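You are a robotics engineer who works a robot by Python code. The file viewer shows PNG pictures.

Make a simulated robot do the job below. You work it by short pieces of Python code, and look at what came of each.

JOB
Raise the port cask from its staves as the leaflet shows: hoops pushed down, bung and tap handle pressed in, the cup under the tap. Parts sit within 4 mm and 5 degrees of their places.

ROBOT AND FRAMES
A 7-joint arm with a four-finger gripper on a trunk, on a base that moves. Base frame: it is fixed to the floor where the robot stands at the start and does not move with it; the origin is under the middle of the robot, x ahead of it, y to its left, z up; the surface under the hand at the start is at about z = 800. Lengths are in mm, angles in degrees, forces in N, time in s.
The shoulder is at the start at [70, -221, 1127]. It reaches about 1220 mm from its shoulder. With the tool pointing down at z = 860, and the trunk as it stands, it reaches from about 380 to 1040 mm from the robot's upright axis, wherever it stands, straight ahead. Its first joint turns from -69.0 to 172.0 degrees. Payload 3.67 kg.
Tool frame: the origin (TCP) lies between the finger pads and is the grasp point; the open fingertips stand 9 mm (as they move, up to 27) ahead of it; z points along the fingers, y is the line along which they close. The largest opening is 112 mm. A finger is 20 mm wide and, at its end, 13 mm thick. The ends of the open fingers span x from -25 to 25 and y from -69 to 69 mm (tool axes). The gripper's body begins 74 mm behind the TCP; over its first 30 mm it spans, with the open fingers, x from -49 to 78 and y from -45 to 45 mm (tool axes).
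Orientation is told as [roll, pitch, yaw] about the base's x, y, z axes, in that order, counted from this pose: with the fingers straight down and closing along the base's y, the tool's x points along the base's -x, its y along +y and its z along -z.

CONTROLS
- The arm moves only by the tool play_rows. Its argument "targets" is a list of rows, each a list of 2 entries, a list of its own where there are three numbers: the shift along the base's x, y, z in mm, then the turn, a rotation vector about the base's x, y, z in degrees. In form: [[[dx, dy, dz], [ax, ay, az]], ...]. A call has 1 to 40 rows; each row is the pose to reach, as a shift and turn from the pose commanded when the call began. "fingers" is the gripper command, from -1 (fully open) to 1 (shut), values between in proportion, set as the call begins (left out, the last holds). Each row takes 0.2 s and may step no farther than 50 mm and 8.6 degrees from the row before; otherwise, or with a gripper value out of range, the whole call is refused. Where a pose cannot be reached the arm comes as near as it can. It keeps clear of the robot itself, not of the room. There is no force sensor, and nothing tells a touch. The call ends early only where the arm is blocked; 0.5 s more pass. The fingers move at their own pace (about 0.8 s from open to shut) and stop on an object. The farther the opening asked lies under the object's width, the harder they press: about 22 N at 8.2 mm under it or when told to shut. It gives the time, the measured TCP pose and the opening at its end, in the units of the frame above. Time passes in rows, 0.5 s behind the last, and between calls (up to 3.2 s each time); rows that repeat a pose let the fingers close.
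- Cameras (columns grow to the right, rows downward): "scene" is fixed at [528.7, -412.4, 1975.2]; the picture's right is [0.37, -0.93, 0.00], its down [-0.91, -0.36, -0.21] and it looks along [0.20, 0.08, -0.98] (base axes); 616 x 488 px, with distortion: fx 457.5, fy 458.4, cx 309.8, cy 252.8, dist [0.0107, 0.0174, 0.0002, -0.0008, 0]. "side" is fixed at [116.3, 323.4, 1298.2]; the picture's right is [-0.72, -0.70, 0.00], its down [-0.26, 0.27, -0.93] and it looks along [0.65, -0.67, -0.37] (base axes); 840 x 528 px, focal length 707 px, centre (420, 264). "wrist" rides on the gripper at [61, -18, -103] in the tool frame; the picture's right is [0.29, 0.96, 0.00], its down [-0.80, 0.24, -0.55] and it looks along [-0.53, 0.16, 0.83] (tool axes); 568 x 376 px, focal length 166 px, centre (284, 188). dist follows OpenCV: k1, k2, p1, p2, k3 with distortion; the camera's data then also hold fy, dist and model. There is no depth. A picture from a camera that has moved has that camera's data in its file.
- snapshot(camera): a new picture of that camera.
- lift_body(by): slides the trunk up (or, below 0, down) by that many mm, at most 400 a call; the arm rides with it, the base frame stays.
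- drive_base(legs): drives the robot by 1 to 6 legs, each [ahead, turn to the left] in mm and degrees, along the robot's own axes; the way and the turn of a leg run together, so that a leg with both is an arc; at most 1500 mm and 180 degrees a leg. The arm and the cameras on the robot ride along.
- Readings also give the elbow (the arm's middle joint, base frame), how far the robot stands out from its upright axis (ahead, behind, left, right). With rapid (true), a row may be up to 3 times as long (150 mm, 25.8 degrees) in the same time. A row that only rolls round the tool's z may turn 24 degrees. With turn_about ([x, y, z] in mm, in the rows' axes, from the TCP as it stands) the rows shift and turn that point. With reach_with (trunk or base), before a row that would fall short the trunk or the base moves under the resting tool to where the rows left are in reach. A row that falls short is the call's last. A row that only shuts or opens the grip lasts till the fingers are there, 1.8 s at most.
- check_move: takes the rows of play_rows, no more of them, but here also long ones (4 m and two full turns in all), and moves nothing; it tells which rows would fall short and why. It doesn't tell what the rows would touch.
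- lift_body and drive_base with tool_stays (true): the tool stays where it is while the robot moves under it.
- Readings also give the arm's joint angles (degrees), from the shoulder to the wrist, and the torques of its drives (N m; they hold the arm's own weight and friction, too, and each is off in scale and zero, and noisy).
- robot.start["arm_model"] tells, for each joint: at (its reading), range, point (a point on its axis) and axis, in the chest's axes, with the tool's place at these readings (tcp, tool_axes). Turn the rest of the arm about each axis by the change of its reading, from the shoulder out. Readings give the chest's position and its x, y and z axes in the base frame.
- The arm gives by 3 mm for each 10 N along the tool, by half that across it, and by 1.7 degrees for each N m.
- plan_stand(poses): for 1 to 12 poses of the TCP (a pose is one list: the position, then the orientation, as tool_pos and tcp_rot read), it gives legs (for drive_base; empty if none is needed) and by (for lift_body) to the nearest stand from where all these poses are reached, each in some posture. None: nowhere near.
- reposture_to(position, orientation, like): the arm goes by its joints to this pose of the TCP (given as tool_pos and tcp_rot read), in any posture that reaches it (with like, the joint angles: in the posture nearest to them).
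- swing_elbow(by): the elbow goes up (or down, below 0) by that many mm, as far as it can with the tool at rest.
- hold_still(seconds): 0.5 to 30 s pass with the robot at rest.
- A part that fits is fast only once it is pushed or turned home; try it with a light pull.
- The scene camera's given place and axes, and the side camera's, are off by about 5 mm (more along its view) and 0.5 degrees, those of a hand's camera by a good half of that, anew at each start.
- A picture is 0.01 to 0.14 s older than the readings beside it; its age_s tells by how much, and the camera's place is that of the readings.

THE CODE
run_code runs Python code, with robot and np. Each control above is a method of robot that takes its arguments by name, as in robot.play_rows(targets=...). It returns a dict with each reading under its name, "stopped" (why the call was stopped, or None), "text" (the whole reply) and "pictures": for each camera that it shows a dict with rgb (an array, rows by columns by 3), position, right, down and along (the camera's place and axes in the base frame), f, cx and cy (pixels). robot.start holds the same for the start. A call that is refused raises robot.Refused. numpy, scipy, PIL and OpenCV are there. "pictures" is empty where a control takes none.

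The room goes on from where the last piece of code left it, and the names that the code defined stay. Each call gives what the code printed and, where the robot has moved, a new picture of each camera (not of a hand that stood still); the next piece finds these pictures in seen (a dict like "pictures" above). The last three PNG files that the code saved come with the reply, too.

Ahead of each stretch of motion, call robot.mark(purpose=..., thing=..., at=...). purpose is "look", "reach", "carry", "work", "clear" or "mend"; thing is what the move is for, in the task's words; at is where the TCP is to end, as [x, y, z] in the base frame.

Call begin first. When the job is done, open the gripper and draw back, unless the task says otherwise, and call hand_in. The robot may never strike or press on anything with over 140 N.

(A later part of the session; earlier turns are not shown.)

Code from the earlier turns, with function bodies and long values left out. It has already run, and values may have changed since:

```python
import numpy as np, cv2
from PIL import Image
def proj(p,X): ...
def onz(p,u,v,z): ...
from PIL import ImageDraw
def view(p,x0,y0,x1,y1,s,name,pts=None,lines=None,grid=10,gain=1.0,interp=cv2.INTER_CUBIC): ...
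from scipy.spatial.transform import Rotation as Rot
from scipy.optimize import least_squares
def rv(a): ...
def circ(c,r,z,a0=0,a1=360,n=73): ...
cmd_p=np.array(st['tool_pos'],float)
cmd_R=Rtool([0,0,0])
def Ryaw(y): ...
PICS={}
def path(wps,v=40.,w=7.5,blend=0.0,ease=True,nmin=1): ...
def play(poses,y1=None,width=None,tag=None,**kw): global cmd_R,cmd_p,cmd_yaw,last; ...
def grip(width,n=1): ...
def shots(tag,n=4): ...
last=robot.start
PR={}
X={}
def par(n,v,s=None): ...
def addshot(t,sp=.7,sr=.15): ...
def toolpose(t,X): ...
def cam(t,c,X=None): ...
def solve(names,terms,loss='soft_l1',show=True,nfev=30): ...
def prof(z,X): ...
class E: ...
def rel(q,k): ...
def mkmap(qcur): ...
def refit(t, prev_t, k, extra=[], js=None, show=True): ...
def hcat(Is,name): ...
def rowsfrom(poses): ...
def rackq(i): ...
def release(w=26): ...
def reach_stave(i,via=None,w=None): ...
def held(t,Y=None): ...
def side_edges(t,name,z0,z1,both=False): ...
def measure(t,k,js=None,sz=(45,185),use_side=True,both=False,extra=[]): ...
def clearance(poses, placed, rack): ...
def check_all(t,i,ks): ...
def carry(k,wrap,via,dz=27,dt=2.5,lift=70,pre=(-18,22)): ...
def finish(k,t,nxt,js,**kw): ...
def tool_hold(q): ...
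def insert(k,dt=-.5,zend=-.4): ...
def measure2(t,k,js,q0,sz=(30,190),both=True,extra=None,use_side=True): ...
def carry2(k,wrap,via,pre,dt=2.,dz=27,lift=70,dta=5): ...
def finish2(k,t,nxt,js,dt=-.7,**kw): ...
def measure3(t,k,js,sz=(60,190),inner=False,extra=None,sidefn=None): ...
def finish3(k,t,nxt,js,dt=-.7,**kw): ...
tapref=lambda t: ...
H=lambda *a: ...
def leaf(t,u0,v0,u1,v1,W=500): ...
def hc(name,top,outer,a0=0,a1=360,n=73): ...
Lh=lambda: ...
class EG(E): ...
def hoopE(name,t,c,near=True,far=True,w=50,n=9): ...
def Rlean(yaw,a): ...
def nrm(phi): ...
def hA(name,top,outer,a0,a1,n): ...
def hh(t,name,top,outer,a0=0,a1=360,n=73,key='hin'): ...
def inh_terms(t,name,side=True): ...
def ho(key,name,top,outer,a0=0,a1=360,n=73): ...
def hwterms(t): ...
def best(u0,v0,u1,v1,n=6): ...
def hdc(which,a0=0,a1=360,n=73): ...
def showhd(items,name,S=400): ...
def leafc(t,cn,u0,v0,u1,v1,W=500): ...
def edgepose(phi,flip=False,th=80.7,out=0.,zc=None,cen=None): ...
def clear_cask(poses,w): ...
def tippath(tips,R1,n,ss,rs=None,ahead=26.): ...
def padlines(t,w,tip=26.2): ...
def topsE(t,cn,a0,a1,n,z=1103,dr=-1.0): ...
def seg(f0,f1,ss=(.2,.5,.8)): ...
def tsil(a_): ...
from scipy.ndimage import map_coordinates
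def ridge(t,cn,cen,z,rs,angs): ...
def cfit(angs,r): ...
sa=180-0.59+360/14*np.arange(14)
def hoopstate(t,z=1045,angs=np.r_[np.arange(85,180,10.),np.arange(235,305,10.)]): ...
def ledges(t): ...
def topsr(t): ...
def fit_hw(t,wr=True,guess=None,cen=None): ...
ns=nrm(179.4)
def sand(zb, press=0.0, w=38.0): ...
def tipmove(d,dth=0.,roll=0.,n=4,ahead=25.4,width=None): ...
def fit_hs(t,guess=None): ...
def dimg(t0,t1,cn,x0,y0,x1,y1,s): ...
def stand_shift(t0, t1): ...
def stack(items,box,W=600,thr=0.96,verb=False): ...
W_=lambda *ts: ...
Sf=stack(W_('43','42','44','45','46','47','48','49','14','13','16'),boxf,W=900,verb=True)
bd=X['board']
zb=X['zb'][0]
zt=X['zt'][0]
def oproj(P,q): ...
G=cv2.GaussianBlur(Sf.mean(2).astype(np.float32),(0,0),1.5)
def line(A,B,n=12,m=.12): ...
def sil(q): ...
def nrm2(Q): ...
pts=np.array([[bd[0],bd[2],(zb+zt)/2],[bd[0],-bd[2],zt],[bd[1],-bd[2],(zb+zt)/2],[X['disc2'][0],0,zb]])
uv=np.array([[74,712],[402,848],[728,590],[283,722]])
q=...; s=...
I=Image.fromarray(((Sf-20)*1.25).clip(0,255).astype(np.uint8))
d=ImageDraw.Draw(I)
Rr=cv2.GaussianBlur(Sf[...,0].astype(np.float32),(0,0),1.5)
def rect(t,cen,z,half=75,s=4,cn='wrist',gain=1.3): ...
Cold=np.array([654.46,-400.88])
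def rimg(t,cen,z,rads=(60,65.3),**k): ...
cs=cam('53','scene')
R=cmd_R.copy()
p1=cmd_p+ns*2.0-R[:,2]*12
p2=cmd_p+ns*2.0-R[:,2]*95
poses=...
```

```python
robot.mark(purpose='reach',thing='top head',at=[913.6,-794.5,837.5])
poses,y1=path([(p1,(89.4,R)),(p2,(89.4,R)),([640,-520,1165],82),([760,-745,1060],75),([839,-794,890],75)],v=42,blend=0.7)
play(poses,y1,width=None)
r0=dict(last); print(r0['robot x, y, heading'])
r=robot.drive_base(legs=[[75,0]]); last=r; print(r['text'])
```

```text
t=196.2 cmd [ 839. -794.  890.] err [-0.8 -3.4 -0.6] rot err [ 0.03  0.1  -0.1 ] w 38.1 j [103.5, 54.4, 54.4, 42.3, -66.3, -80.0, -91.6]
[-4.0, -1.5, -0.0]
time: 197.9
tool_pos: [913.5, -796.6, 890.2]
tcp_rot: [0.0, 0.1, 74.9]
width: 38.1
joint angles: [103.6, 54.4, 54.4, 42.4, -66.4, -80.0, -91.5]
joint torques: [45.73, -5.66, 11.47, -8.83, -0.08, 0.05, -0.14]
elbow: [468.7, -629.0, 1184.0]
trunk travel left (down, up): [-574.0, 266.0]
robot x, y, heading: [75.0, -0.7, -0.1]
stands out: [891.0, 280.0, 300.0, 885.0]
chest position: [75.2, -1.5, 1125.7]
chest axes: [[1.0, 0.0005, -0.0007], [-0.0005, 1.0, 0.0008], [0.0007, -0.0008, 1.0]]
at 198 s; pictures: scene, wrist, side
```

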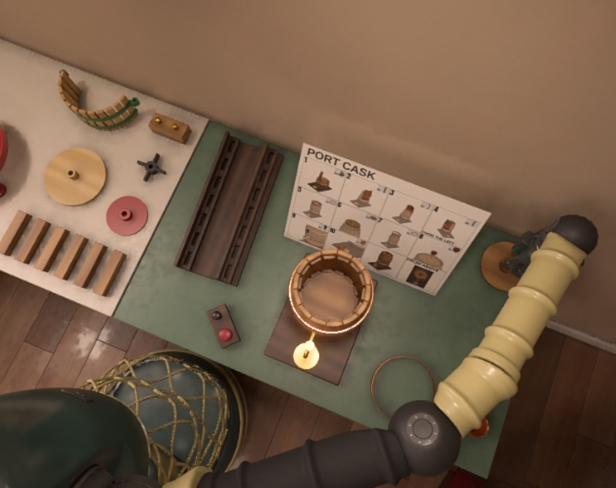

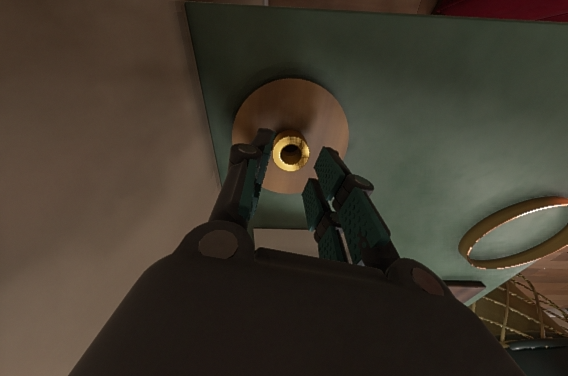

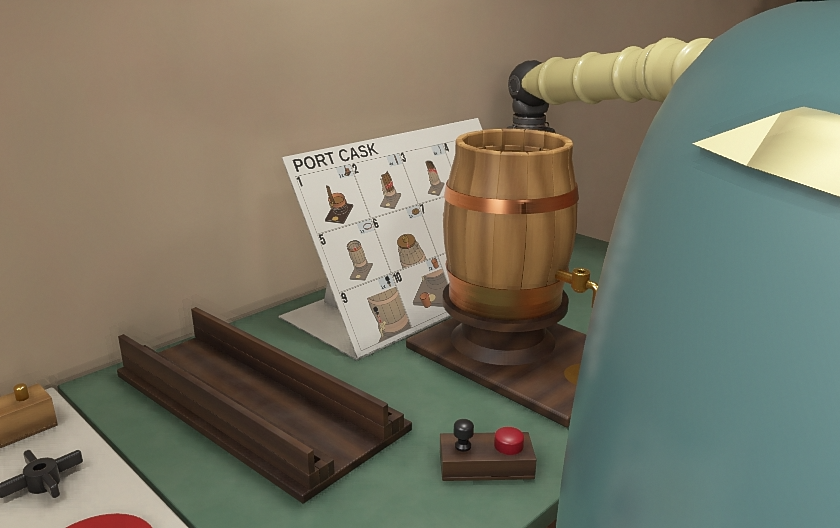

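```python
cmd_p=cmd_p+(np.array(last['tool_pos'])-np.array(r0['tool_pos'])); print(cmd_p)
shots('54'); addshot('54',sp=1.0)
PR['hd']=(X['hd'].copy(),np.array([1,1,3,.4,3,3,3.]))
X['hd'][4:]=[18.5,21,10]
c=cam('54','wrist')
view(c,220,60,370,210,7,'b.png',grid=20,gain=1.3)
view(c,220,60,370,210,7,'a.png',lines=[hdc(k)(X) for k in ('top','bot','bb','bt','ho')],grid=20,gain=1.3)
I1=fit_hs('54',guess=[1032,0.5,3.5]); print(topsr('54'))
```

```text
[ 914.3 -793.2  890.8]
54 hw [ 657.51 -400.8  1030.26    0.2     1.98] z at 0,45,.. [1027.3 1028.4 1030.6 1032.6 1033.2 1032.1 1030.  1027.9]
[71.2 71.2 71.1 70.3 69.3 69.2 68.1 67.7 68.6 69.2 76.5 70.6 70.8 70.9]
at 198 s; pictures: b.png, a.png
```

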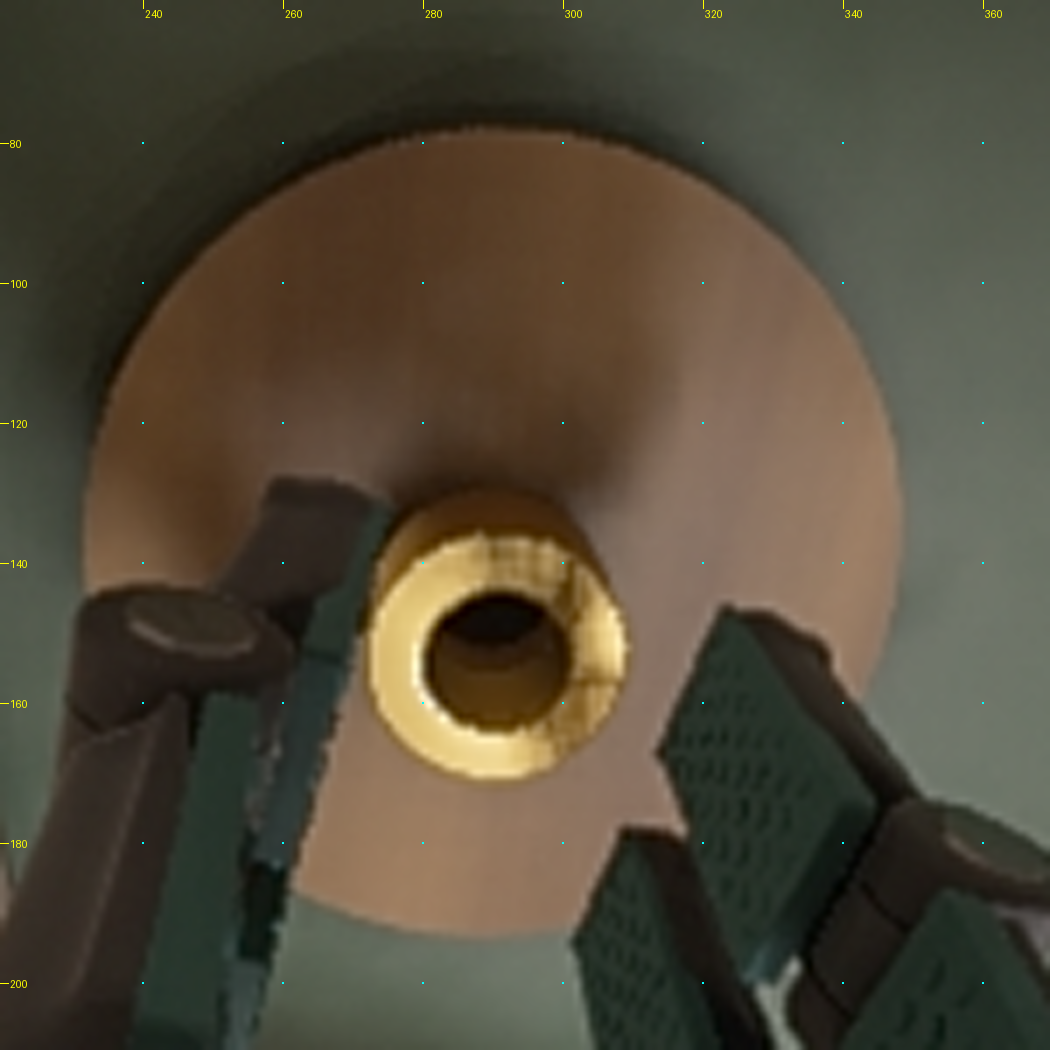

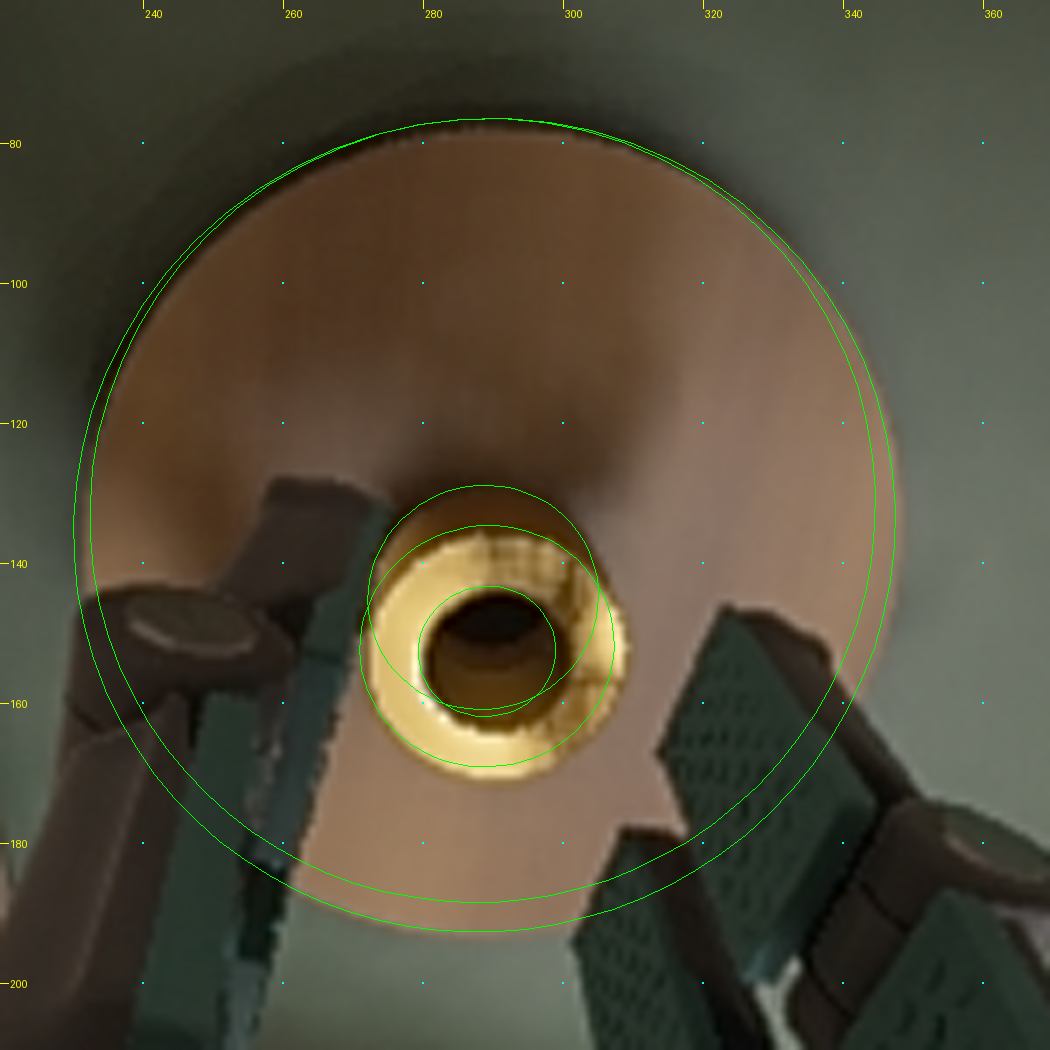

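```python
t='54'
terms=[EG(t,'wrist',hdc('top',-60,-20,5)),EG(t,'wrist',hdc('top',200,340,20)),EG(t,'wrist',hdc('top',160,200,8)),EG(t,'wrist',hdc('top',65,90,5)),EG(t,'wrist',hdc('top',-20,0,5)),
       E(t,'wrist',hdc('bt',20,300,20),0.3,8),E(t,'wrist',hdc('ho',0,340,18),0.3,8),E(t,'wrist',hdc('bb',205,285,8),0.5,2)]
X['hd'][:2]+=[-1.6,1.0]
for rng in (2.5,1.5,1.2):
    for t_ in terms: t_.find(rng)
    solve(['hd'],terms)
view(c,220,60,370,210,6,'a.png',lines=[hdc(k)(X) for k in ('top','bb','bt','ho')],grid=20,gain=1.3)
tp,tR=toolpose(t,X); print(tp-cmd_p,np.degrees(Rot.from_matrix(tR@cmd_R.T).as_rotvec()))
```

```text
rms 0.6753399634947485 95
hd [ 912.25 -793.65   64.74   10.16   18.48   22.32   10.96] +- [0.06 0.18 0.16 0.4  0.09 0.33 0.09]
rms 0.5787193582988389 95
hd [ 912.25 -793.63   64.75   10.16   18.49   22.31   11.01] +- [0.06 0.18 0.16 0.4  0.09 0.33 0.09]
rms 0.5332671078748246 95
hd [ 912.26 -793.63   64.75   10.16   18.47   22.33   11.  ] +- [0.06 0.18 0.16 0.4  0.09 0.32 0.08]
[-0.21 -2.54 -0.69] [-0.06  0.07 -0.09]
at 198 s; pictures: a.png
```

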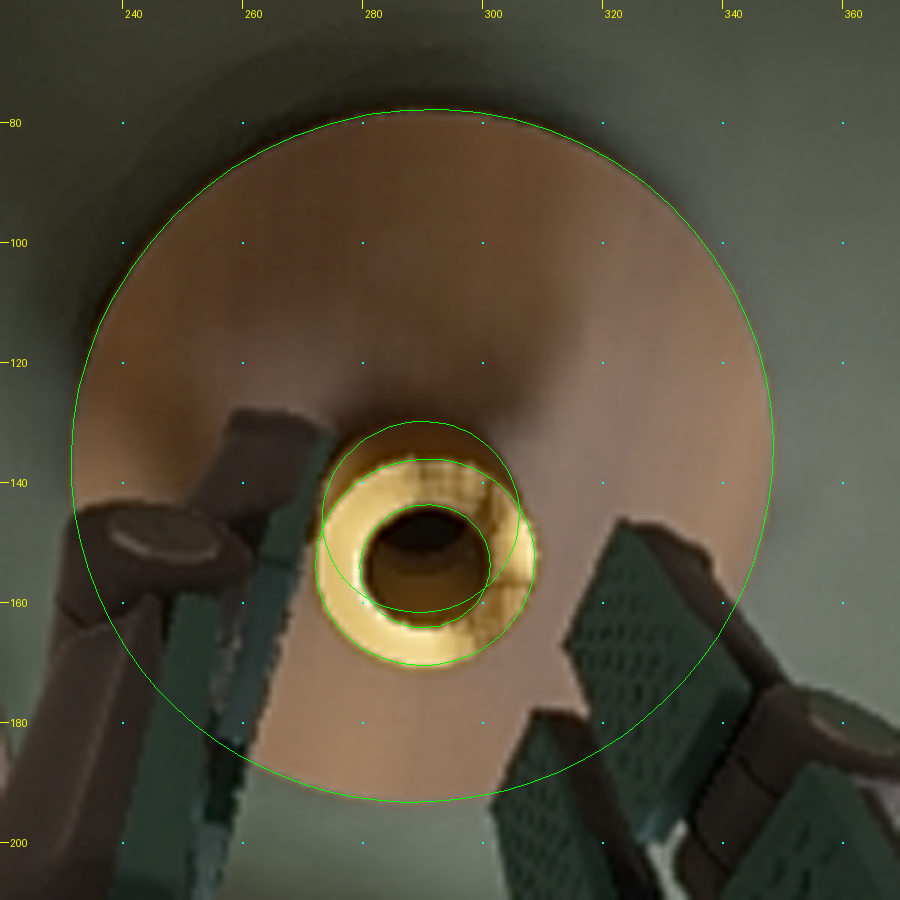

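```python
R=cmd_R.copy(); pg=cmd_p+np.array([X['hd'][0]-tp[0],X['hd'][1]-tp[1],838.5-tp[2]])
robot.mark(purpose='reach',thing='top head',at=[float(v) for v in pg])
play([(pg+[0,0,z_],R) for z_ in (46,36,22,9,2,0)],width=54)
shots('55'); addshot('55')
grip(0)
print(last['width'])
shots('56'); addshot('56')
robot.mark(purpose='carry',thing='top head',at=[656.,-400.,1122.])
if 33<last['width']<39: play([(pg+[0,0,z_],R) for z_ in (6,22,48,70)])
shots('57'); addshot('57')
hcat([view(cam(t_,'wrist'),190,20,390,220,3.1,None,grid=20,gain=1.3) for t_ in ('55','57')],'a.png')
```

```text
t=199.2 cmd [ 912.5 -791.1  839.2] err [-0.9 -2.4 -0.4] rot err [-0.   0.  -0.1] w 54.0 j [100.2, 54.3, 53.4, 42.7, -64.7, -76.0, -91.5]
t=200.0 cmd [ 912.5 -791.1  839.2] err [-0.9 -2.9  0.4] rot err [ 0.05  0.19 -0.1 ] w 35.3 j [100.1, 54.2, 53.4, 42.5, -64.5, -76.0, -91.7]
35.3
t=202.0 cmd [ 912.5 -791.1  909.2] err [-1.1 -2.8  1. ] rot err [-0.   0.  -0.1] w 35.3 j [106.4, 55.1, 53.6, 44.8, -67.3, -81.0, -89.9]
at 202 s; pictures: scene, wrist, side, a.png
```

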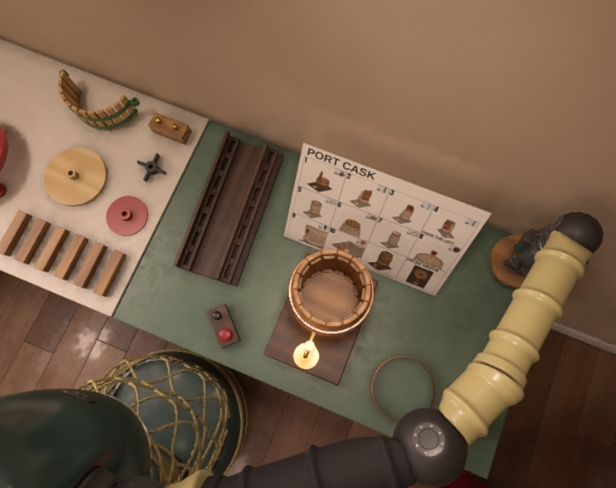

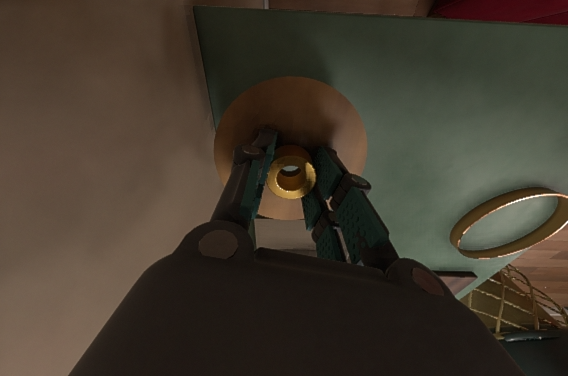

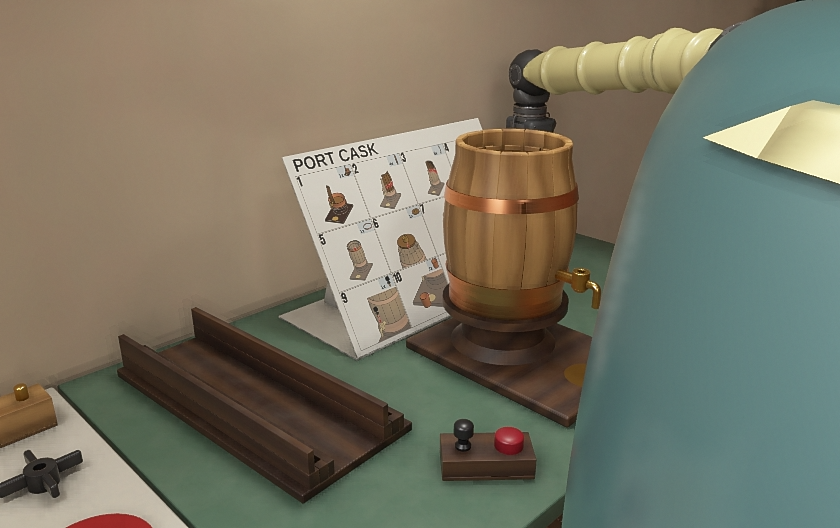

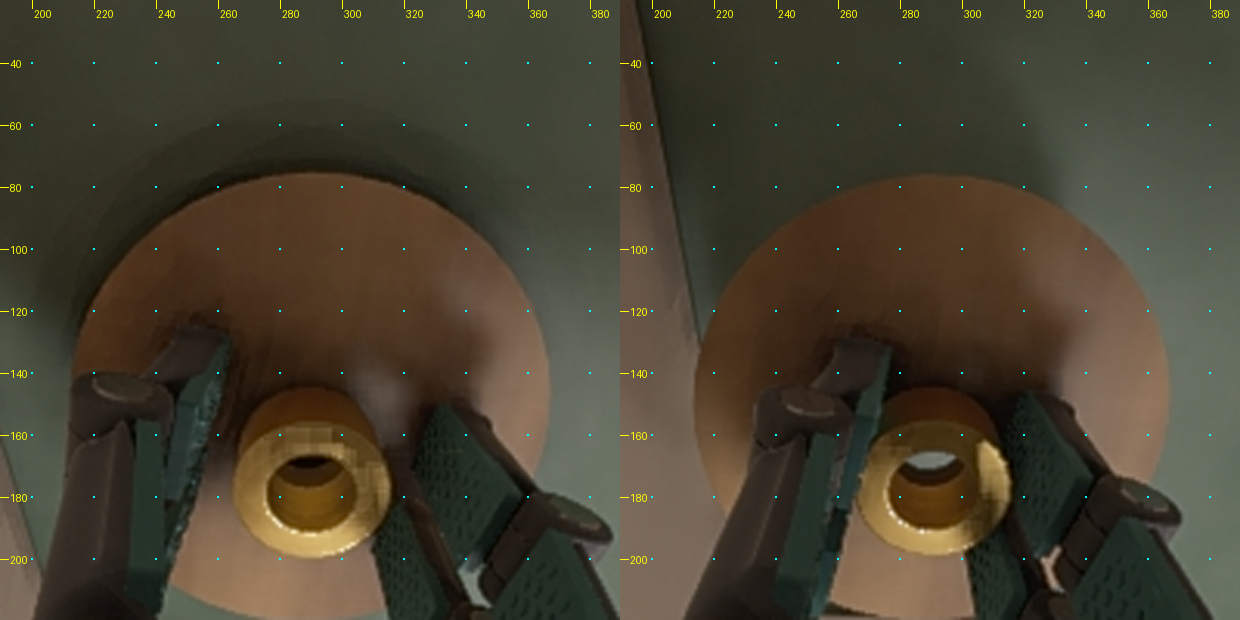

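```python
par('hdin',[0,0,29.3,0,0],[3,3,1.0,2,2])   # top-face centre in tool frame, tilt
def hdh(t,which,a0=0,a1=360,n=73):
    def f(X):
        _,_,R_,th,br,bh,hr=X['hd']; d=X['hdin']
        r,zz={'top':(R_,0),'bot':(R_,th),'bb':(br,0),'bt':(br,-bh),'ho':(hr,-bh)}[which]
        Q=circ([0,0],r,zz,a0,a1,n)@rv([d[3],d[4],0]).T+d[:3]; tp,tR=toolpose(t,X); return Q@tR.T+tp
    return f
t='57'
terms=[EG(t,'wrist',hdh(t,'top',-105,85,28)),EG(t,'wrist',hdh(t,'top',150,180,5)),E(t,'wrist',hdh(t,'bt',-60,60,10),0.3,6),E(t,'wrist',hdh(t,'bt',130,230,8),0.3,6),E(t,'wrist',hdh(t,'ho',0,340,18),0.3,6)]
for rng in (2.5,1.5):
    for t_ in terms: t_.find(rng)
    solve(['hdin'],terms)
view(cam(t,'wrist'),200,60,380,230,5,'a.png',lines=[hdh(t,k)(X) for k in ('top','bb','bt','ho')],grid=20,gain=1.3)
r_=topsr('54'); ok=np.abs(r_-70)<3.5; s_,e_=cfit(sa[ok],r_[ok]); print(s_,e_.round(1)); ringc=X['C']+s_[:2]
r0=dict(last); robot.mark(purpose='carry',thing='top head',at=[float(ringc[0]),float(ringc[1]),1142.])
last=robot.drive_base(legs=[[-75,0]]); print(last['tool_pos'],last['tcp_rot'],last['robot x, y, heading'],last['chest position'])
cmd_p=cmd_p+(np.array(last['tool_pos'])-np.array(r0['tool_pos']))
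tgt=np.array([ringc[0]+1.5,ringc[1]+0.5,1152.])
poses,y1=path([([770,-745,1040],60),([690,-585,1175],35),([ringc[0]+3,-425,1175],12),(tgt,10)],v=40,blend=0.8)
print(robot.check_move(targets=rowsfrom(poses))['text']); print(np.array([p for p,_ in poses]).round(0))
```

```text
rms 1.018164404813477 72
hdin [-0.66  0.24 30.13  0.01 -0.41] +- [0.05 0.05 0.11 0.15 0.14]
rms 0.8094166883128406 71
hdin [-0.71  0.24 30.17  0.02 -0.46] +- [0.05 0.05 0.11 0.14 0.14]
[-1.57  0.07 69.84] [-0.2 -0.   0.3  0.2 -0.1  0.4 -0.3 -0.6  0.2  0.3  0.4 -0.1 -0.4]
[836.4, -793.3, 908.3] [0.1, -0.1, 74.9] [-2.6, -2.1, -0.1] [-0.0, -9.1, 1126.1]
every row is in reach
[[ 829. -785.  925.]
 [ 813. -774.  956.]
 [ 797. -763.  987.]
 [ 781. -752. 1018.]
 [ 766. -736. 1047.]
 [ 753. -711. 1069.]
 [ 740. -684. 1091.]
 [ 727. -658. 1113.]
 [ 714. -632. 1135.]
 [ 700. -606. 1157.]
 [ 689. -577. 1174.]
 [ 681. -542. 1175.]
 [ 674. -506. 1175.]
 [ 667. -470. 1175.]
 [ 660. -434. 1174.]
 [ 657. -410. 1162.]
 [ 656. -400. 1152.]]
at 204 s; pictures: scene, wrist, side, a.png
```

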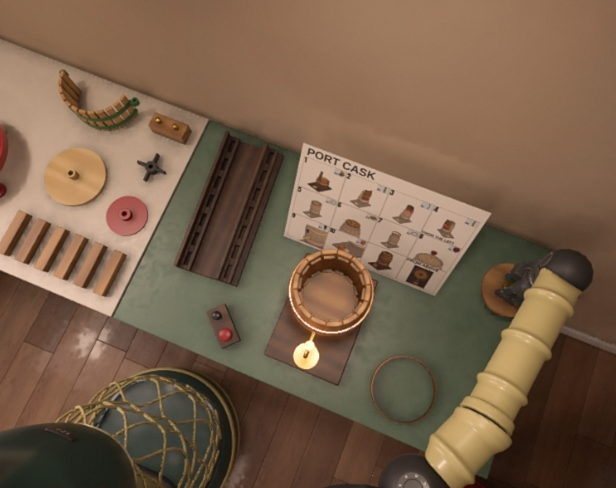

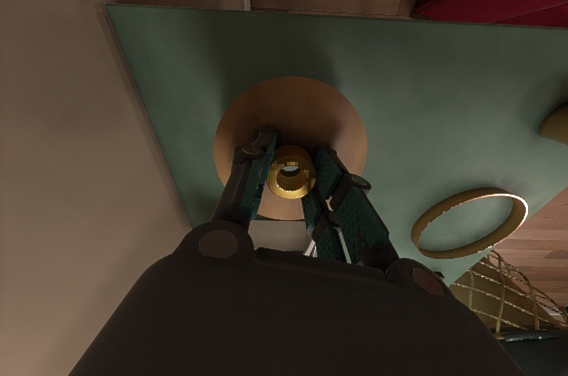

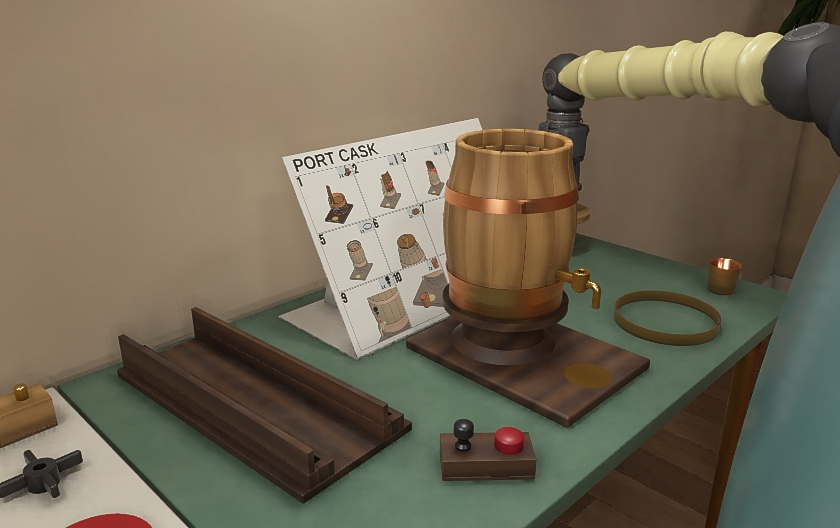

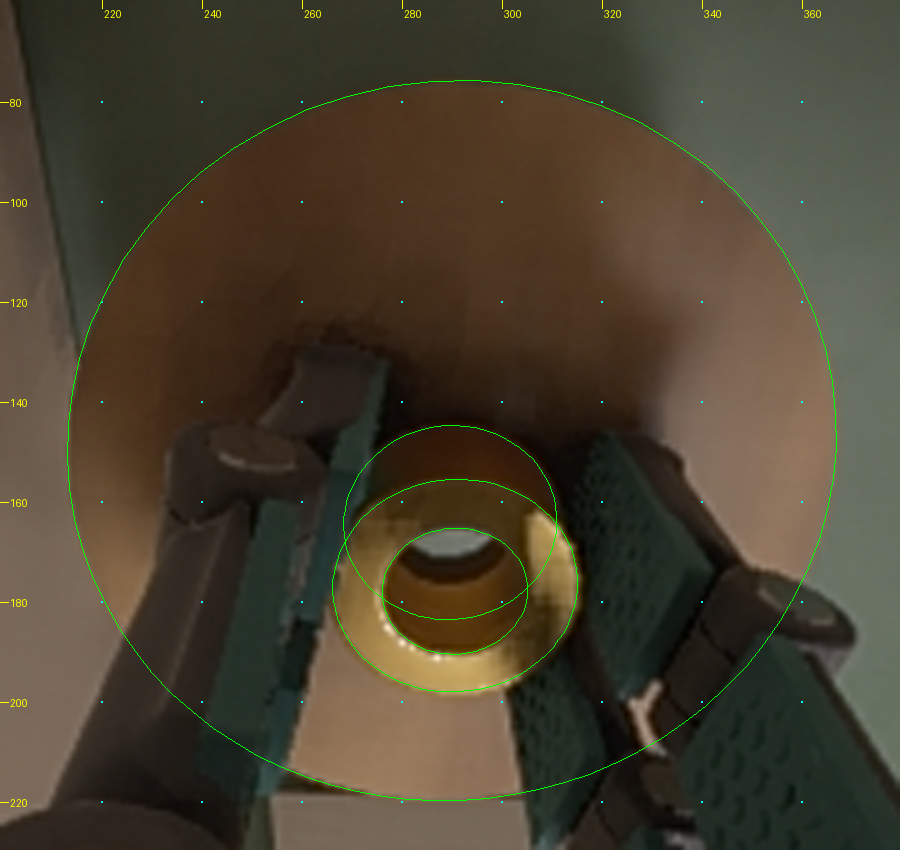

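```python
poses,y1=path([([770,-745,1040],56),([690,-585,1175],26),([ringc[0]+3,-425,1175],2),(tgt,-0.6)],v=40,blend=0.8)
play(poses,y1)
shots('58'); addshot('58')
t='58'
def rings(cen,dr=0): return [(circ(cen,75.8+dr,1103),(255,0,255)),(circ(cen,65.3+dr,1103),(255,0,255))]
L=[hdh(t,k)(X) for k in ('top','bot')]+rings(ringc,-1.2)
view(cam(t,'wrist'),180,40,400,240,5,'a.png',lines=L,grid=20,gain=1.3)
view(cam(t,'side'),440,90,590,170,8,'b.png',lines=L,grid=10)
print(hdh(t,'bot',0,270,4)(X).mean(0),ringc)
```

```text
t=207.5 cmd [ 656.3 -399.9 1152. ] err [-1.2 -3.7  2.1] rot err [ 0.   0.2 -0.1] w 35.3 j [143.1, 61.2, 51.3, 105.9, -65.4, -93.5, 37.7]
[ 656.14 -402.26 1113.08] [ 654.79 -400.36]
at 208 s; pictures: scene, wrist, side, a.png, b.png
```

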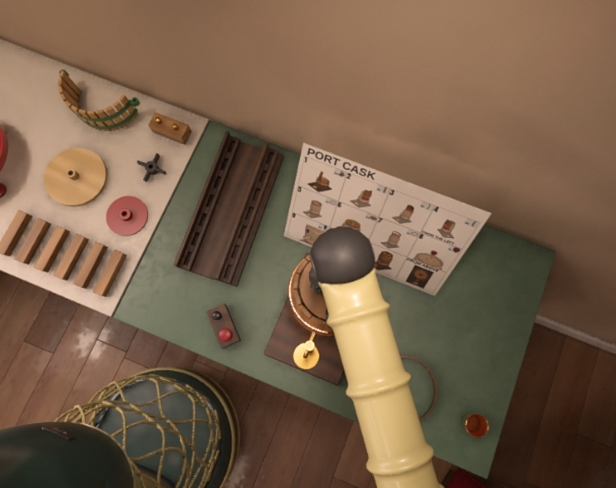

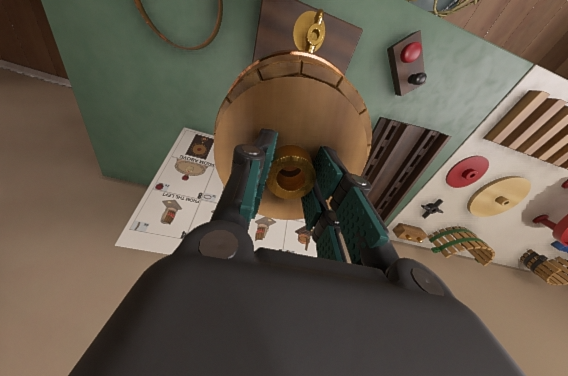

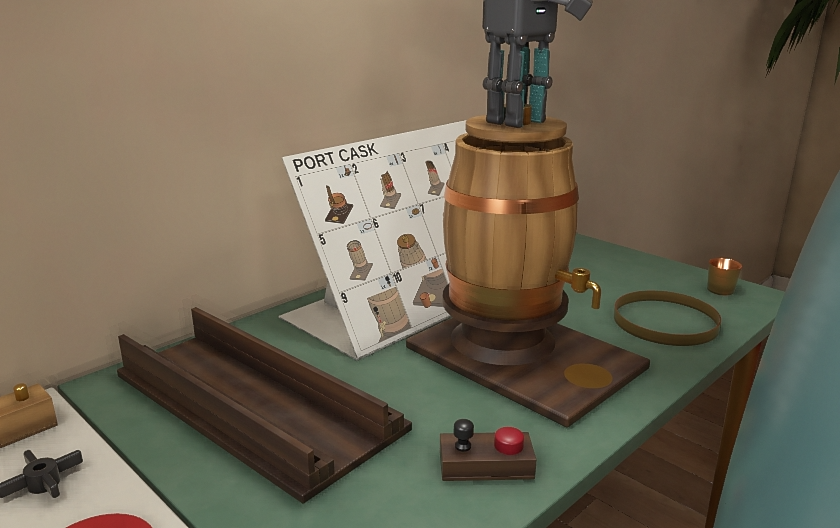

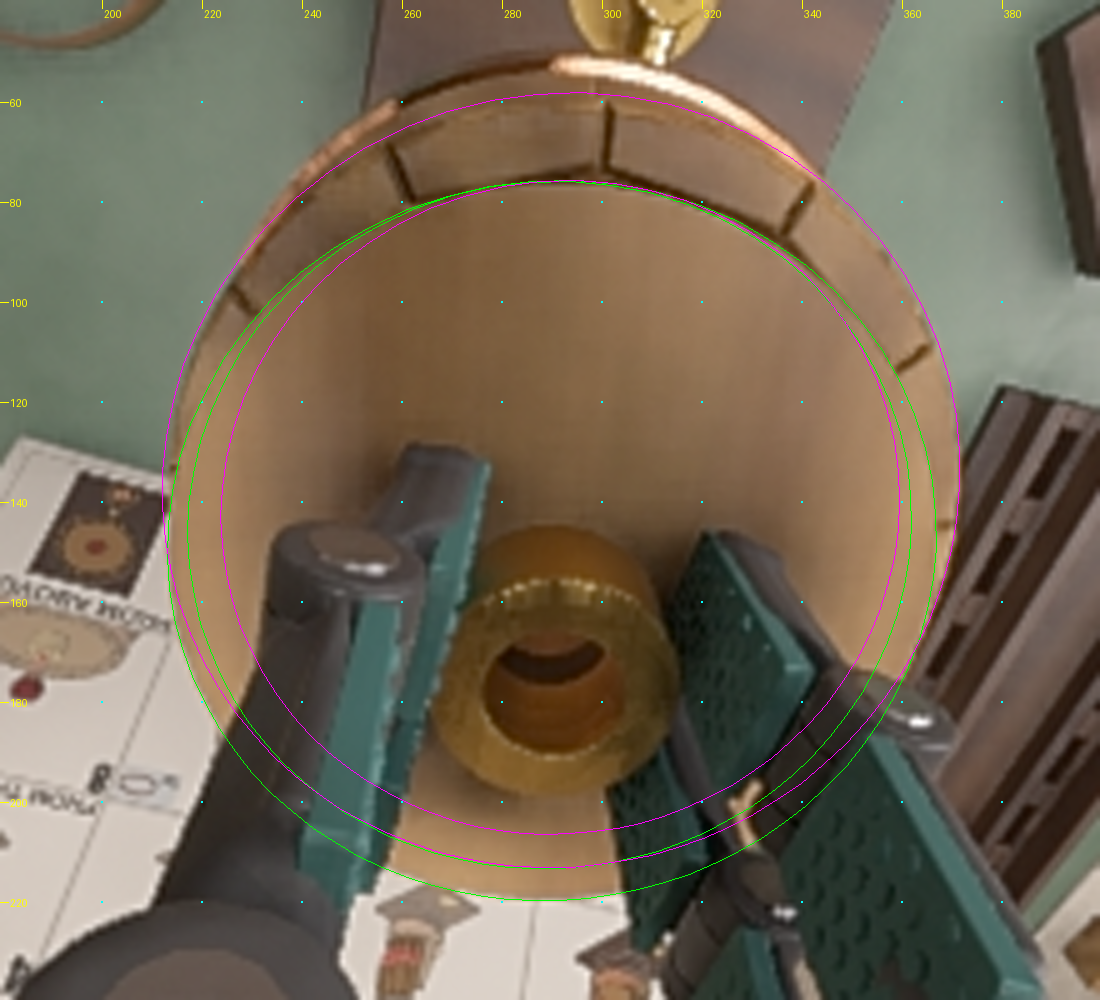

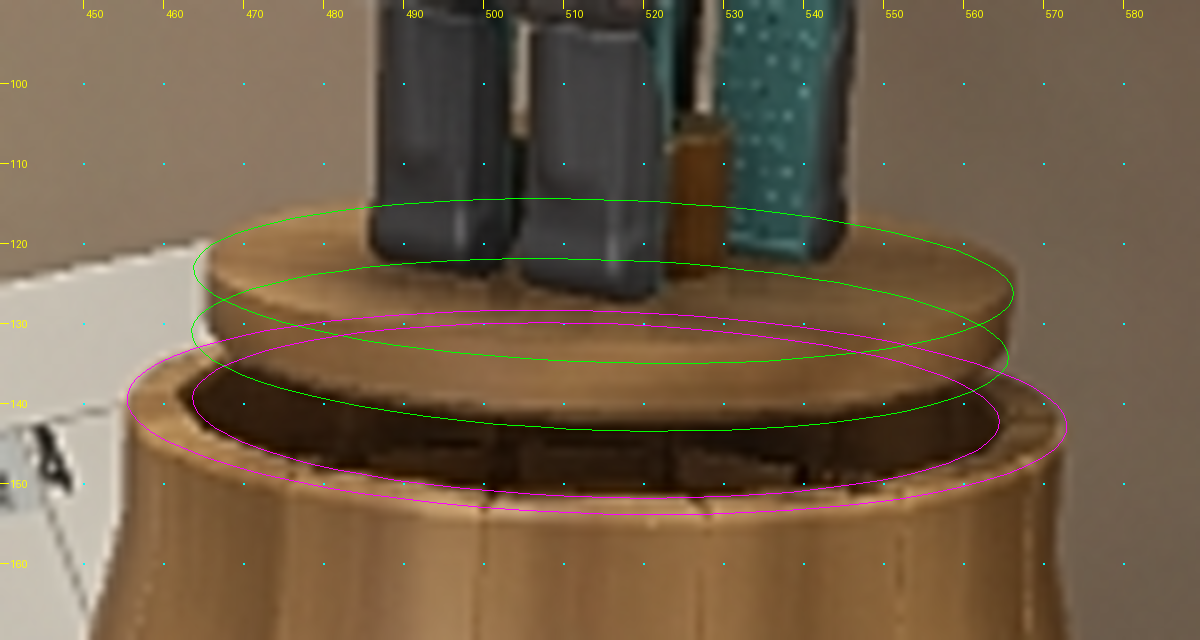

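```python
t='58'; cS=cam(t,'side')
g=PICS[t]['side']['rgb'].astype(float)
for v in (124,126,128,130): print(v,g[v,461:470].mean(1).round(0),g[v,562:571].mean(1).round(0))
view(cS,450,105,490,150,20,'a.png',grid=5,gain=1.2,interp=cv2.INTER_CUBIC)
view(cS,545,105,585,150,20,'b.png',grid=5,gain=1.2,interp=cv2.INTER_CUBIC)
view(cam(t,'scene'),280,245,345,340,10,'c.png',lines=[hdh(t,'top')(X)]+rings(ringc,-1.2)[:1],grid=10)
```

```text
124 [186. 185. 185. 192. 150.  97. 126. 132. 128.] [ 74.  73.  75.  72.  70. 101.  98.  97.  98.]
126 [185. 186. 187. 194. 153.  87.  87.  90.  88.] [ 81.  79.  82.  77.  67. 102.  98.  98.  98.]
128 [187. 186. 187. 194. 152.  85.  85.  90.  91.] [ 86.  68.  61.  57.  71. 103.  97.  97.  99.]
130 [186. 186. 186. 191. 171.  80.  78.  82.  85.] [ 69.  64.  58.  54.  91. 101.  99.  98.  97.]
at 208 s; pictures: a.png, b.png, c.png
```

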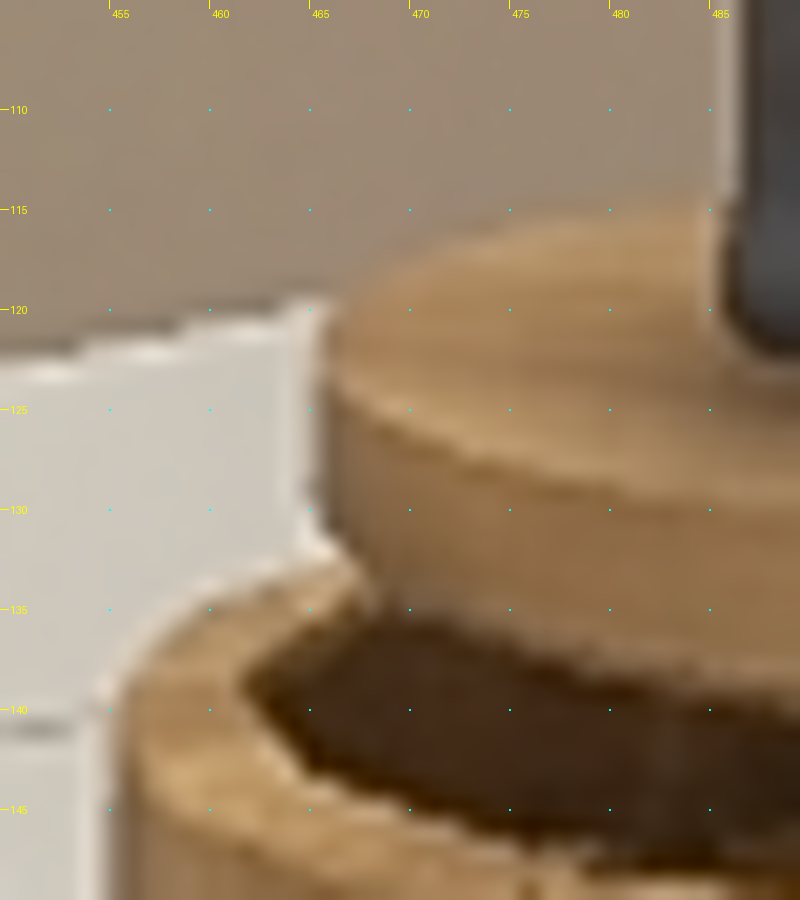

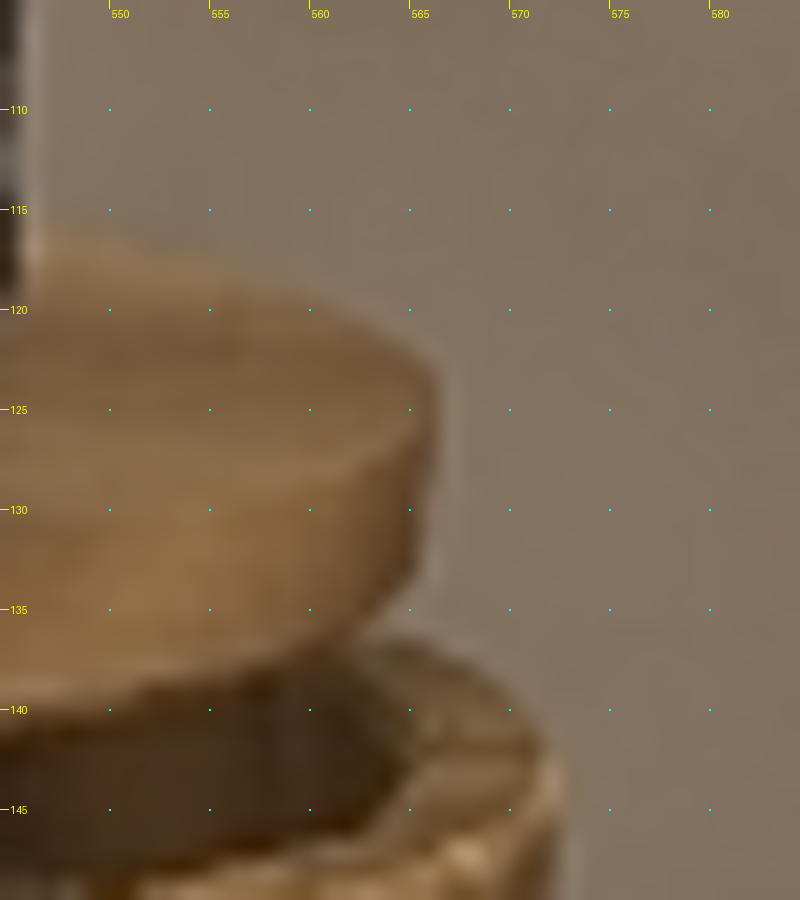

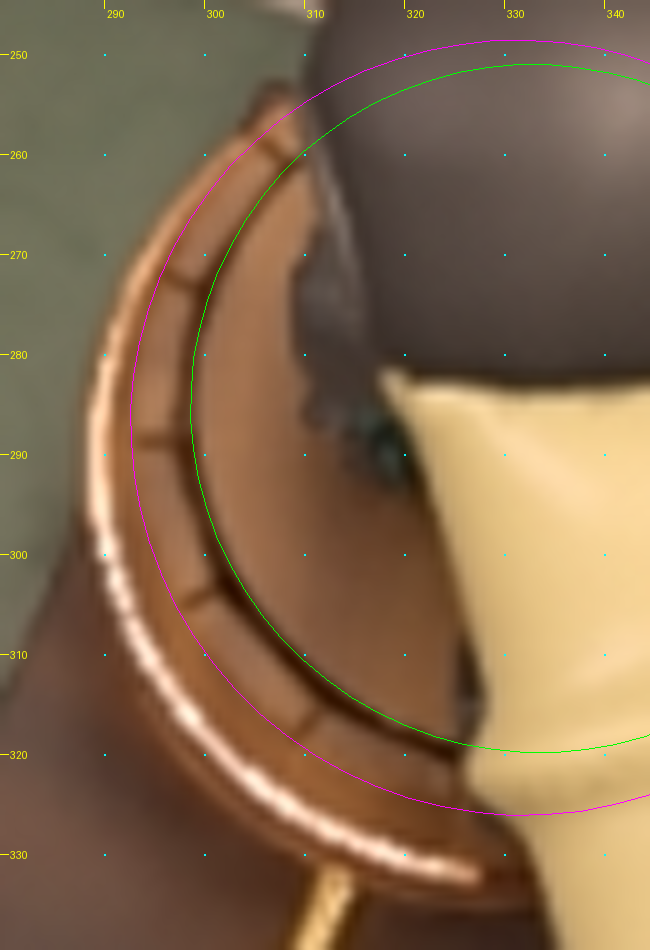

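```python
pd_=np.array([673.,-606.,839.6])
robot.mark(purpose='mend',thing='top head',at=[float(v) for v in pd_])
poses,y1=path([([660,-480,1160],12),([670,-590,1150],32),(pd_+[0,0,150],55),(pd_+[0,0,14],62)],v=42,blend=0.9)
poses+=[(pd_+[0,0,4],Ryaw(62)),(pd_,Ryaw(62))]
P=np.array([p for p,_ in poses]); print(np.c_[P,np.hypot(*(P[:,:2]-X['C']).T)-64.5,P[:,2]-40].round(0))
print(robot.check_move(targets=rowsfrom(poses))['text'])
```

```text
[[ 657. -421. 1154.  -44. 1114.]
 [ 659. -459. 1158.   -6. 1118.]
 [ 662. -497. 1158.   32. 1118.]
 [ 665. -535. 1155.   70. 1115.]
 [ 668. -572. 1151.  107. 1111.]
 [ 670. -592. 1129.  127. 1089.]
 [ 671. -596. 1091.  131. 1051.]
 [ 672. -600. 1053.  135. 1013.]
 [ 673. -603. 1015.  139.  975.]
 [ 673. -606.  976.  142.  936.]
 [ 673. -606.  938.  142.  898.]
 [ 673. -606.  900.  142.  860.]
 [ 673. -606.  869.  142.  829.]
 [ 673. -606.  854.  142.  814.]
 [ 673. -606.  844.  142.  804.]
 [ 673. -606.  840.  142.  800.]]
every row is in reach
at 208 s; pictures: scene, wrist, side
```

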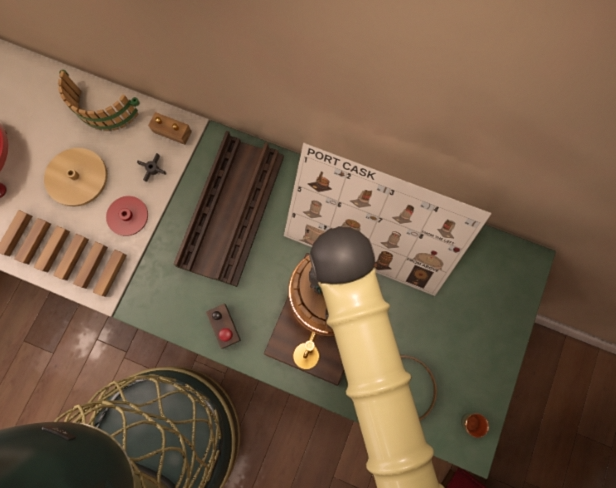

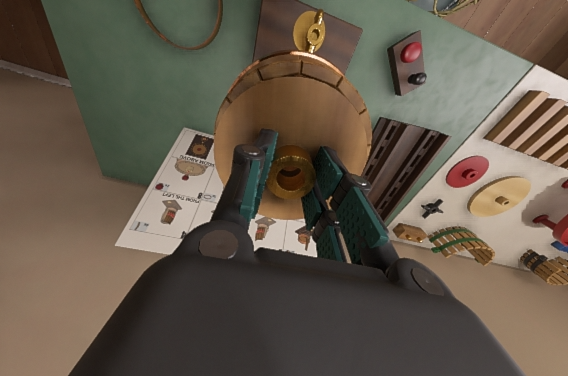

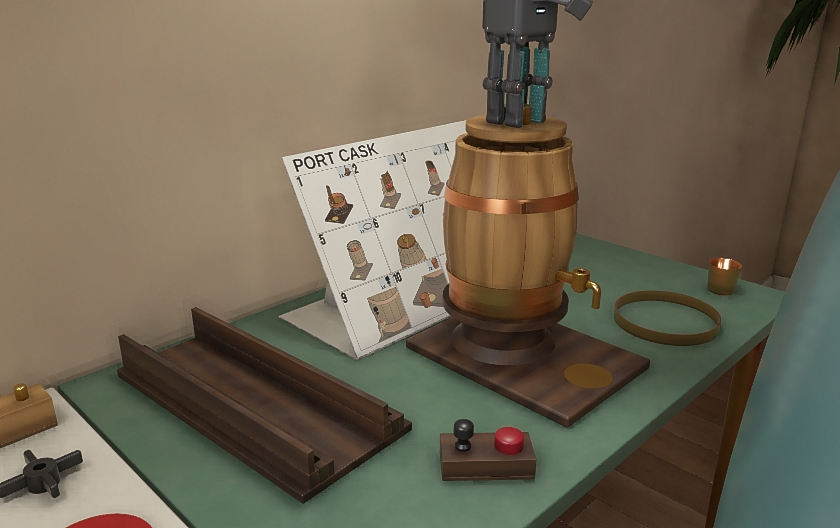

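```python
play(poses,62)
shots('59'); addshot('59')
robot.mark(purpose='mend',thing='wide hoop',at=[590.,-400.,1056.])
grip(48)
shots('60'); addshot('60')
hcat([view(cam(t_,'wrist'),190,20,390,230,3.0,None,grid=20,gain=1.3) for t_ in ('59','60')],'a.png')
```

```text
t=211.8 cmd [ 673.  -606.   839.6] err [-2.7 -2.1  2.8] rot err [ 0.09  0.18 -0.5 ] w 35.3 j [123.7, 74.5, 42.1, 97.1, -83.0, -74.2, -43.6]
t=212.3 cmd [ 673.  -606.   839.6] err [-2.8 -1.9  3.2] rot err [ 0.05  0.31 -0.  ] w 47.6 j [123.7, 74.5, 42.1, 97.1, -83.0, -74.2, -44.1]
at 212 s; pictures: scene, wrist, side, a.png
```

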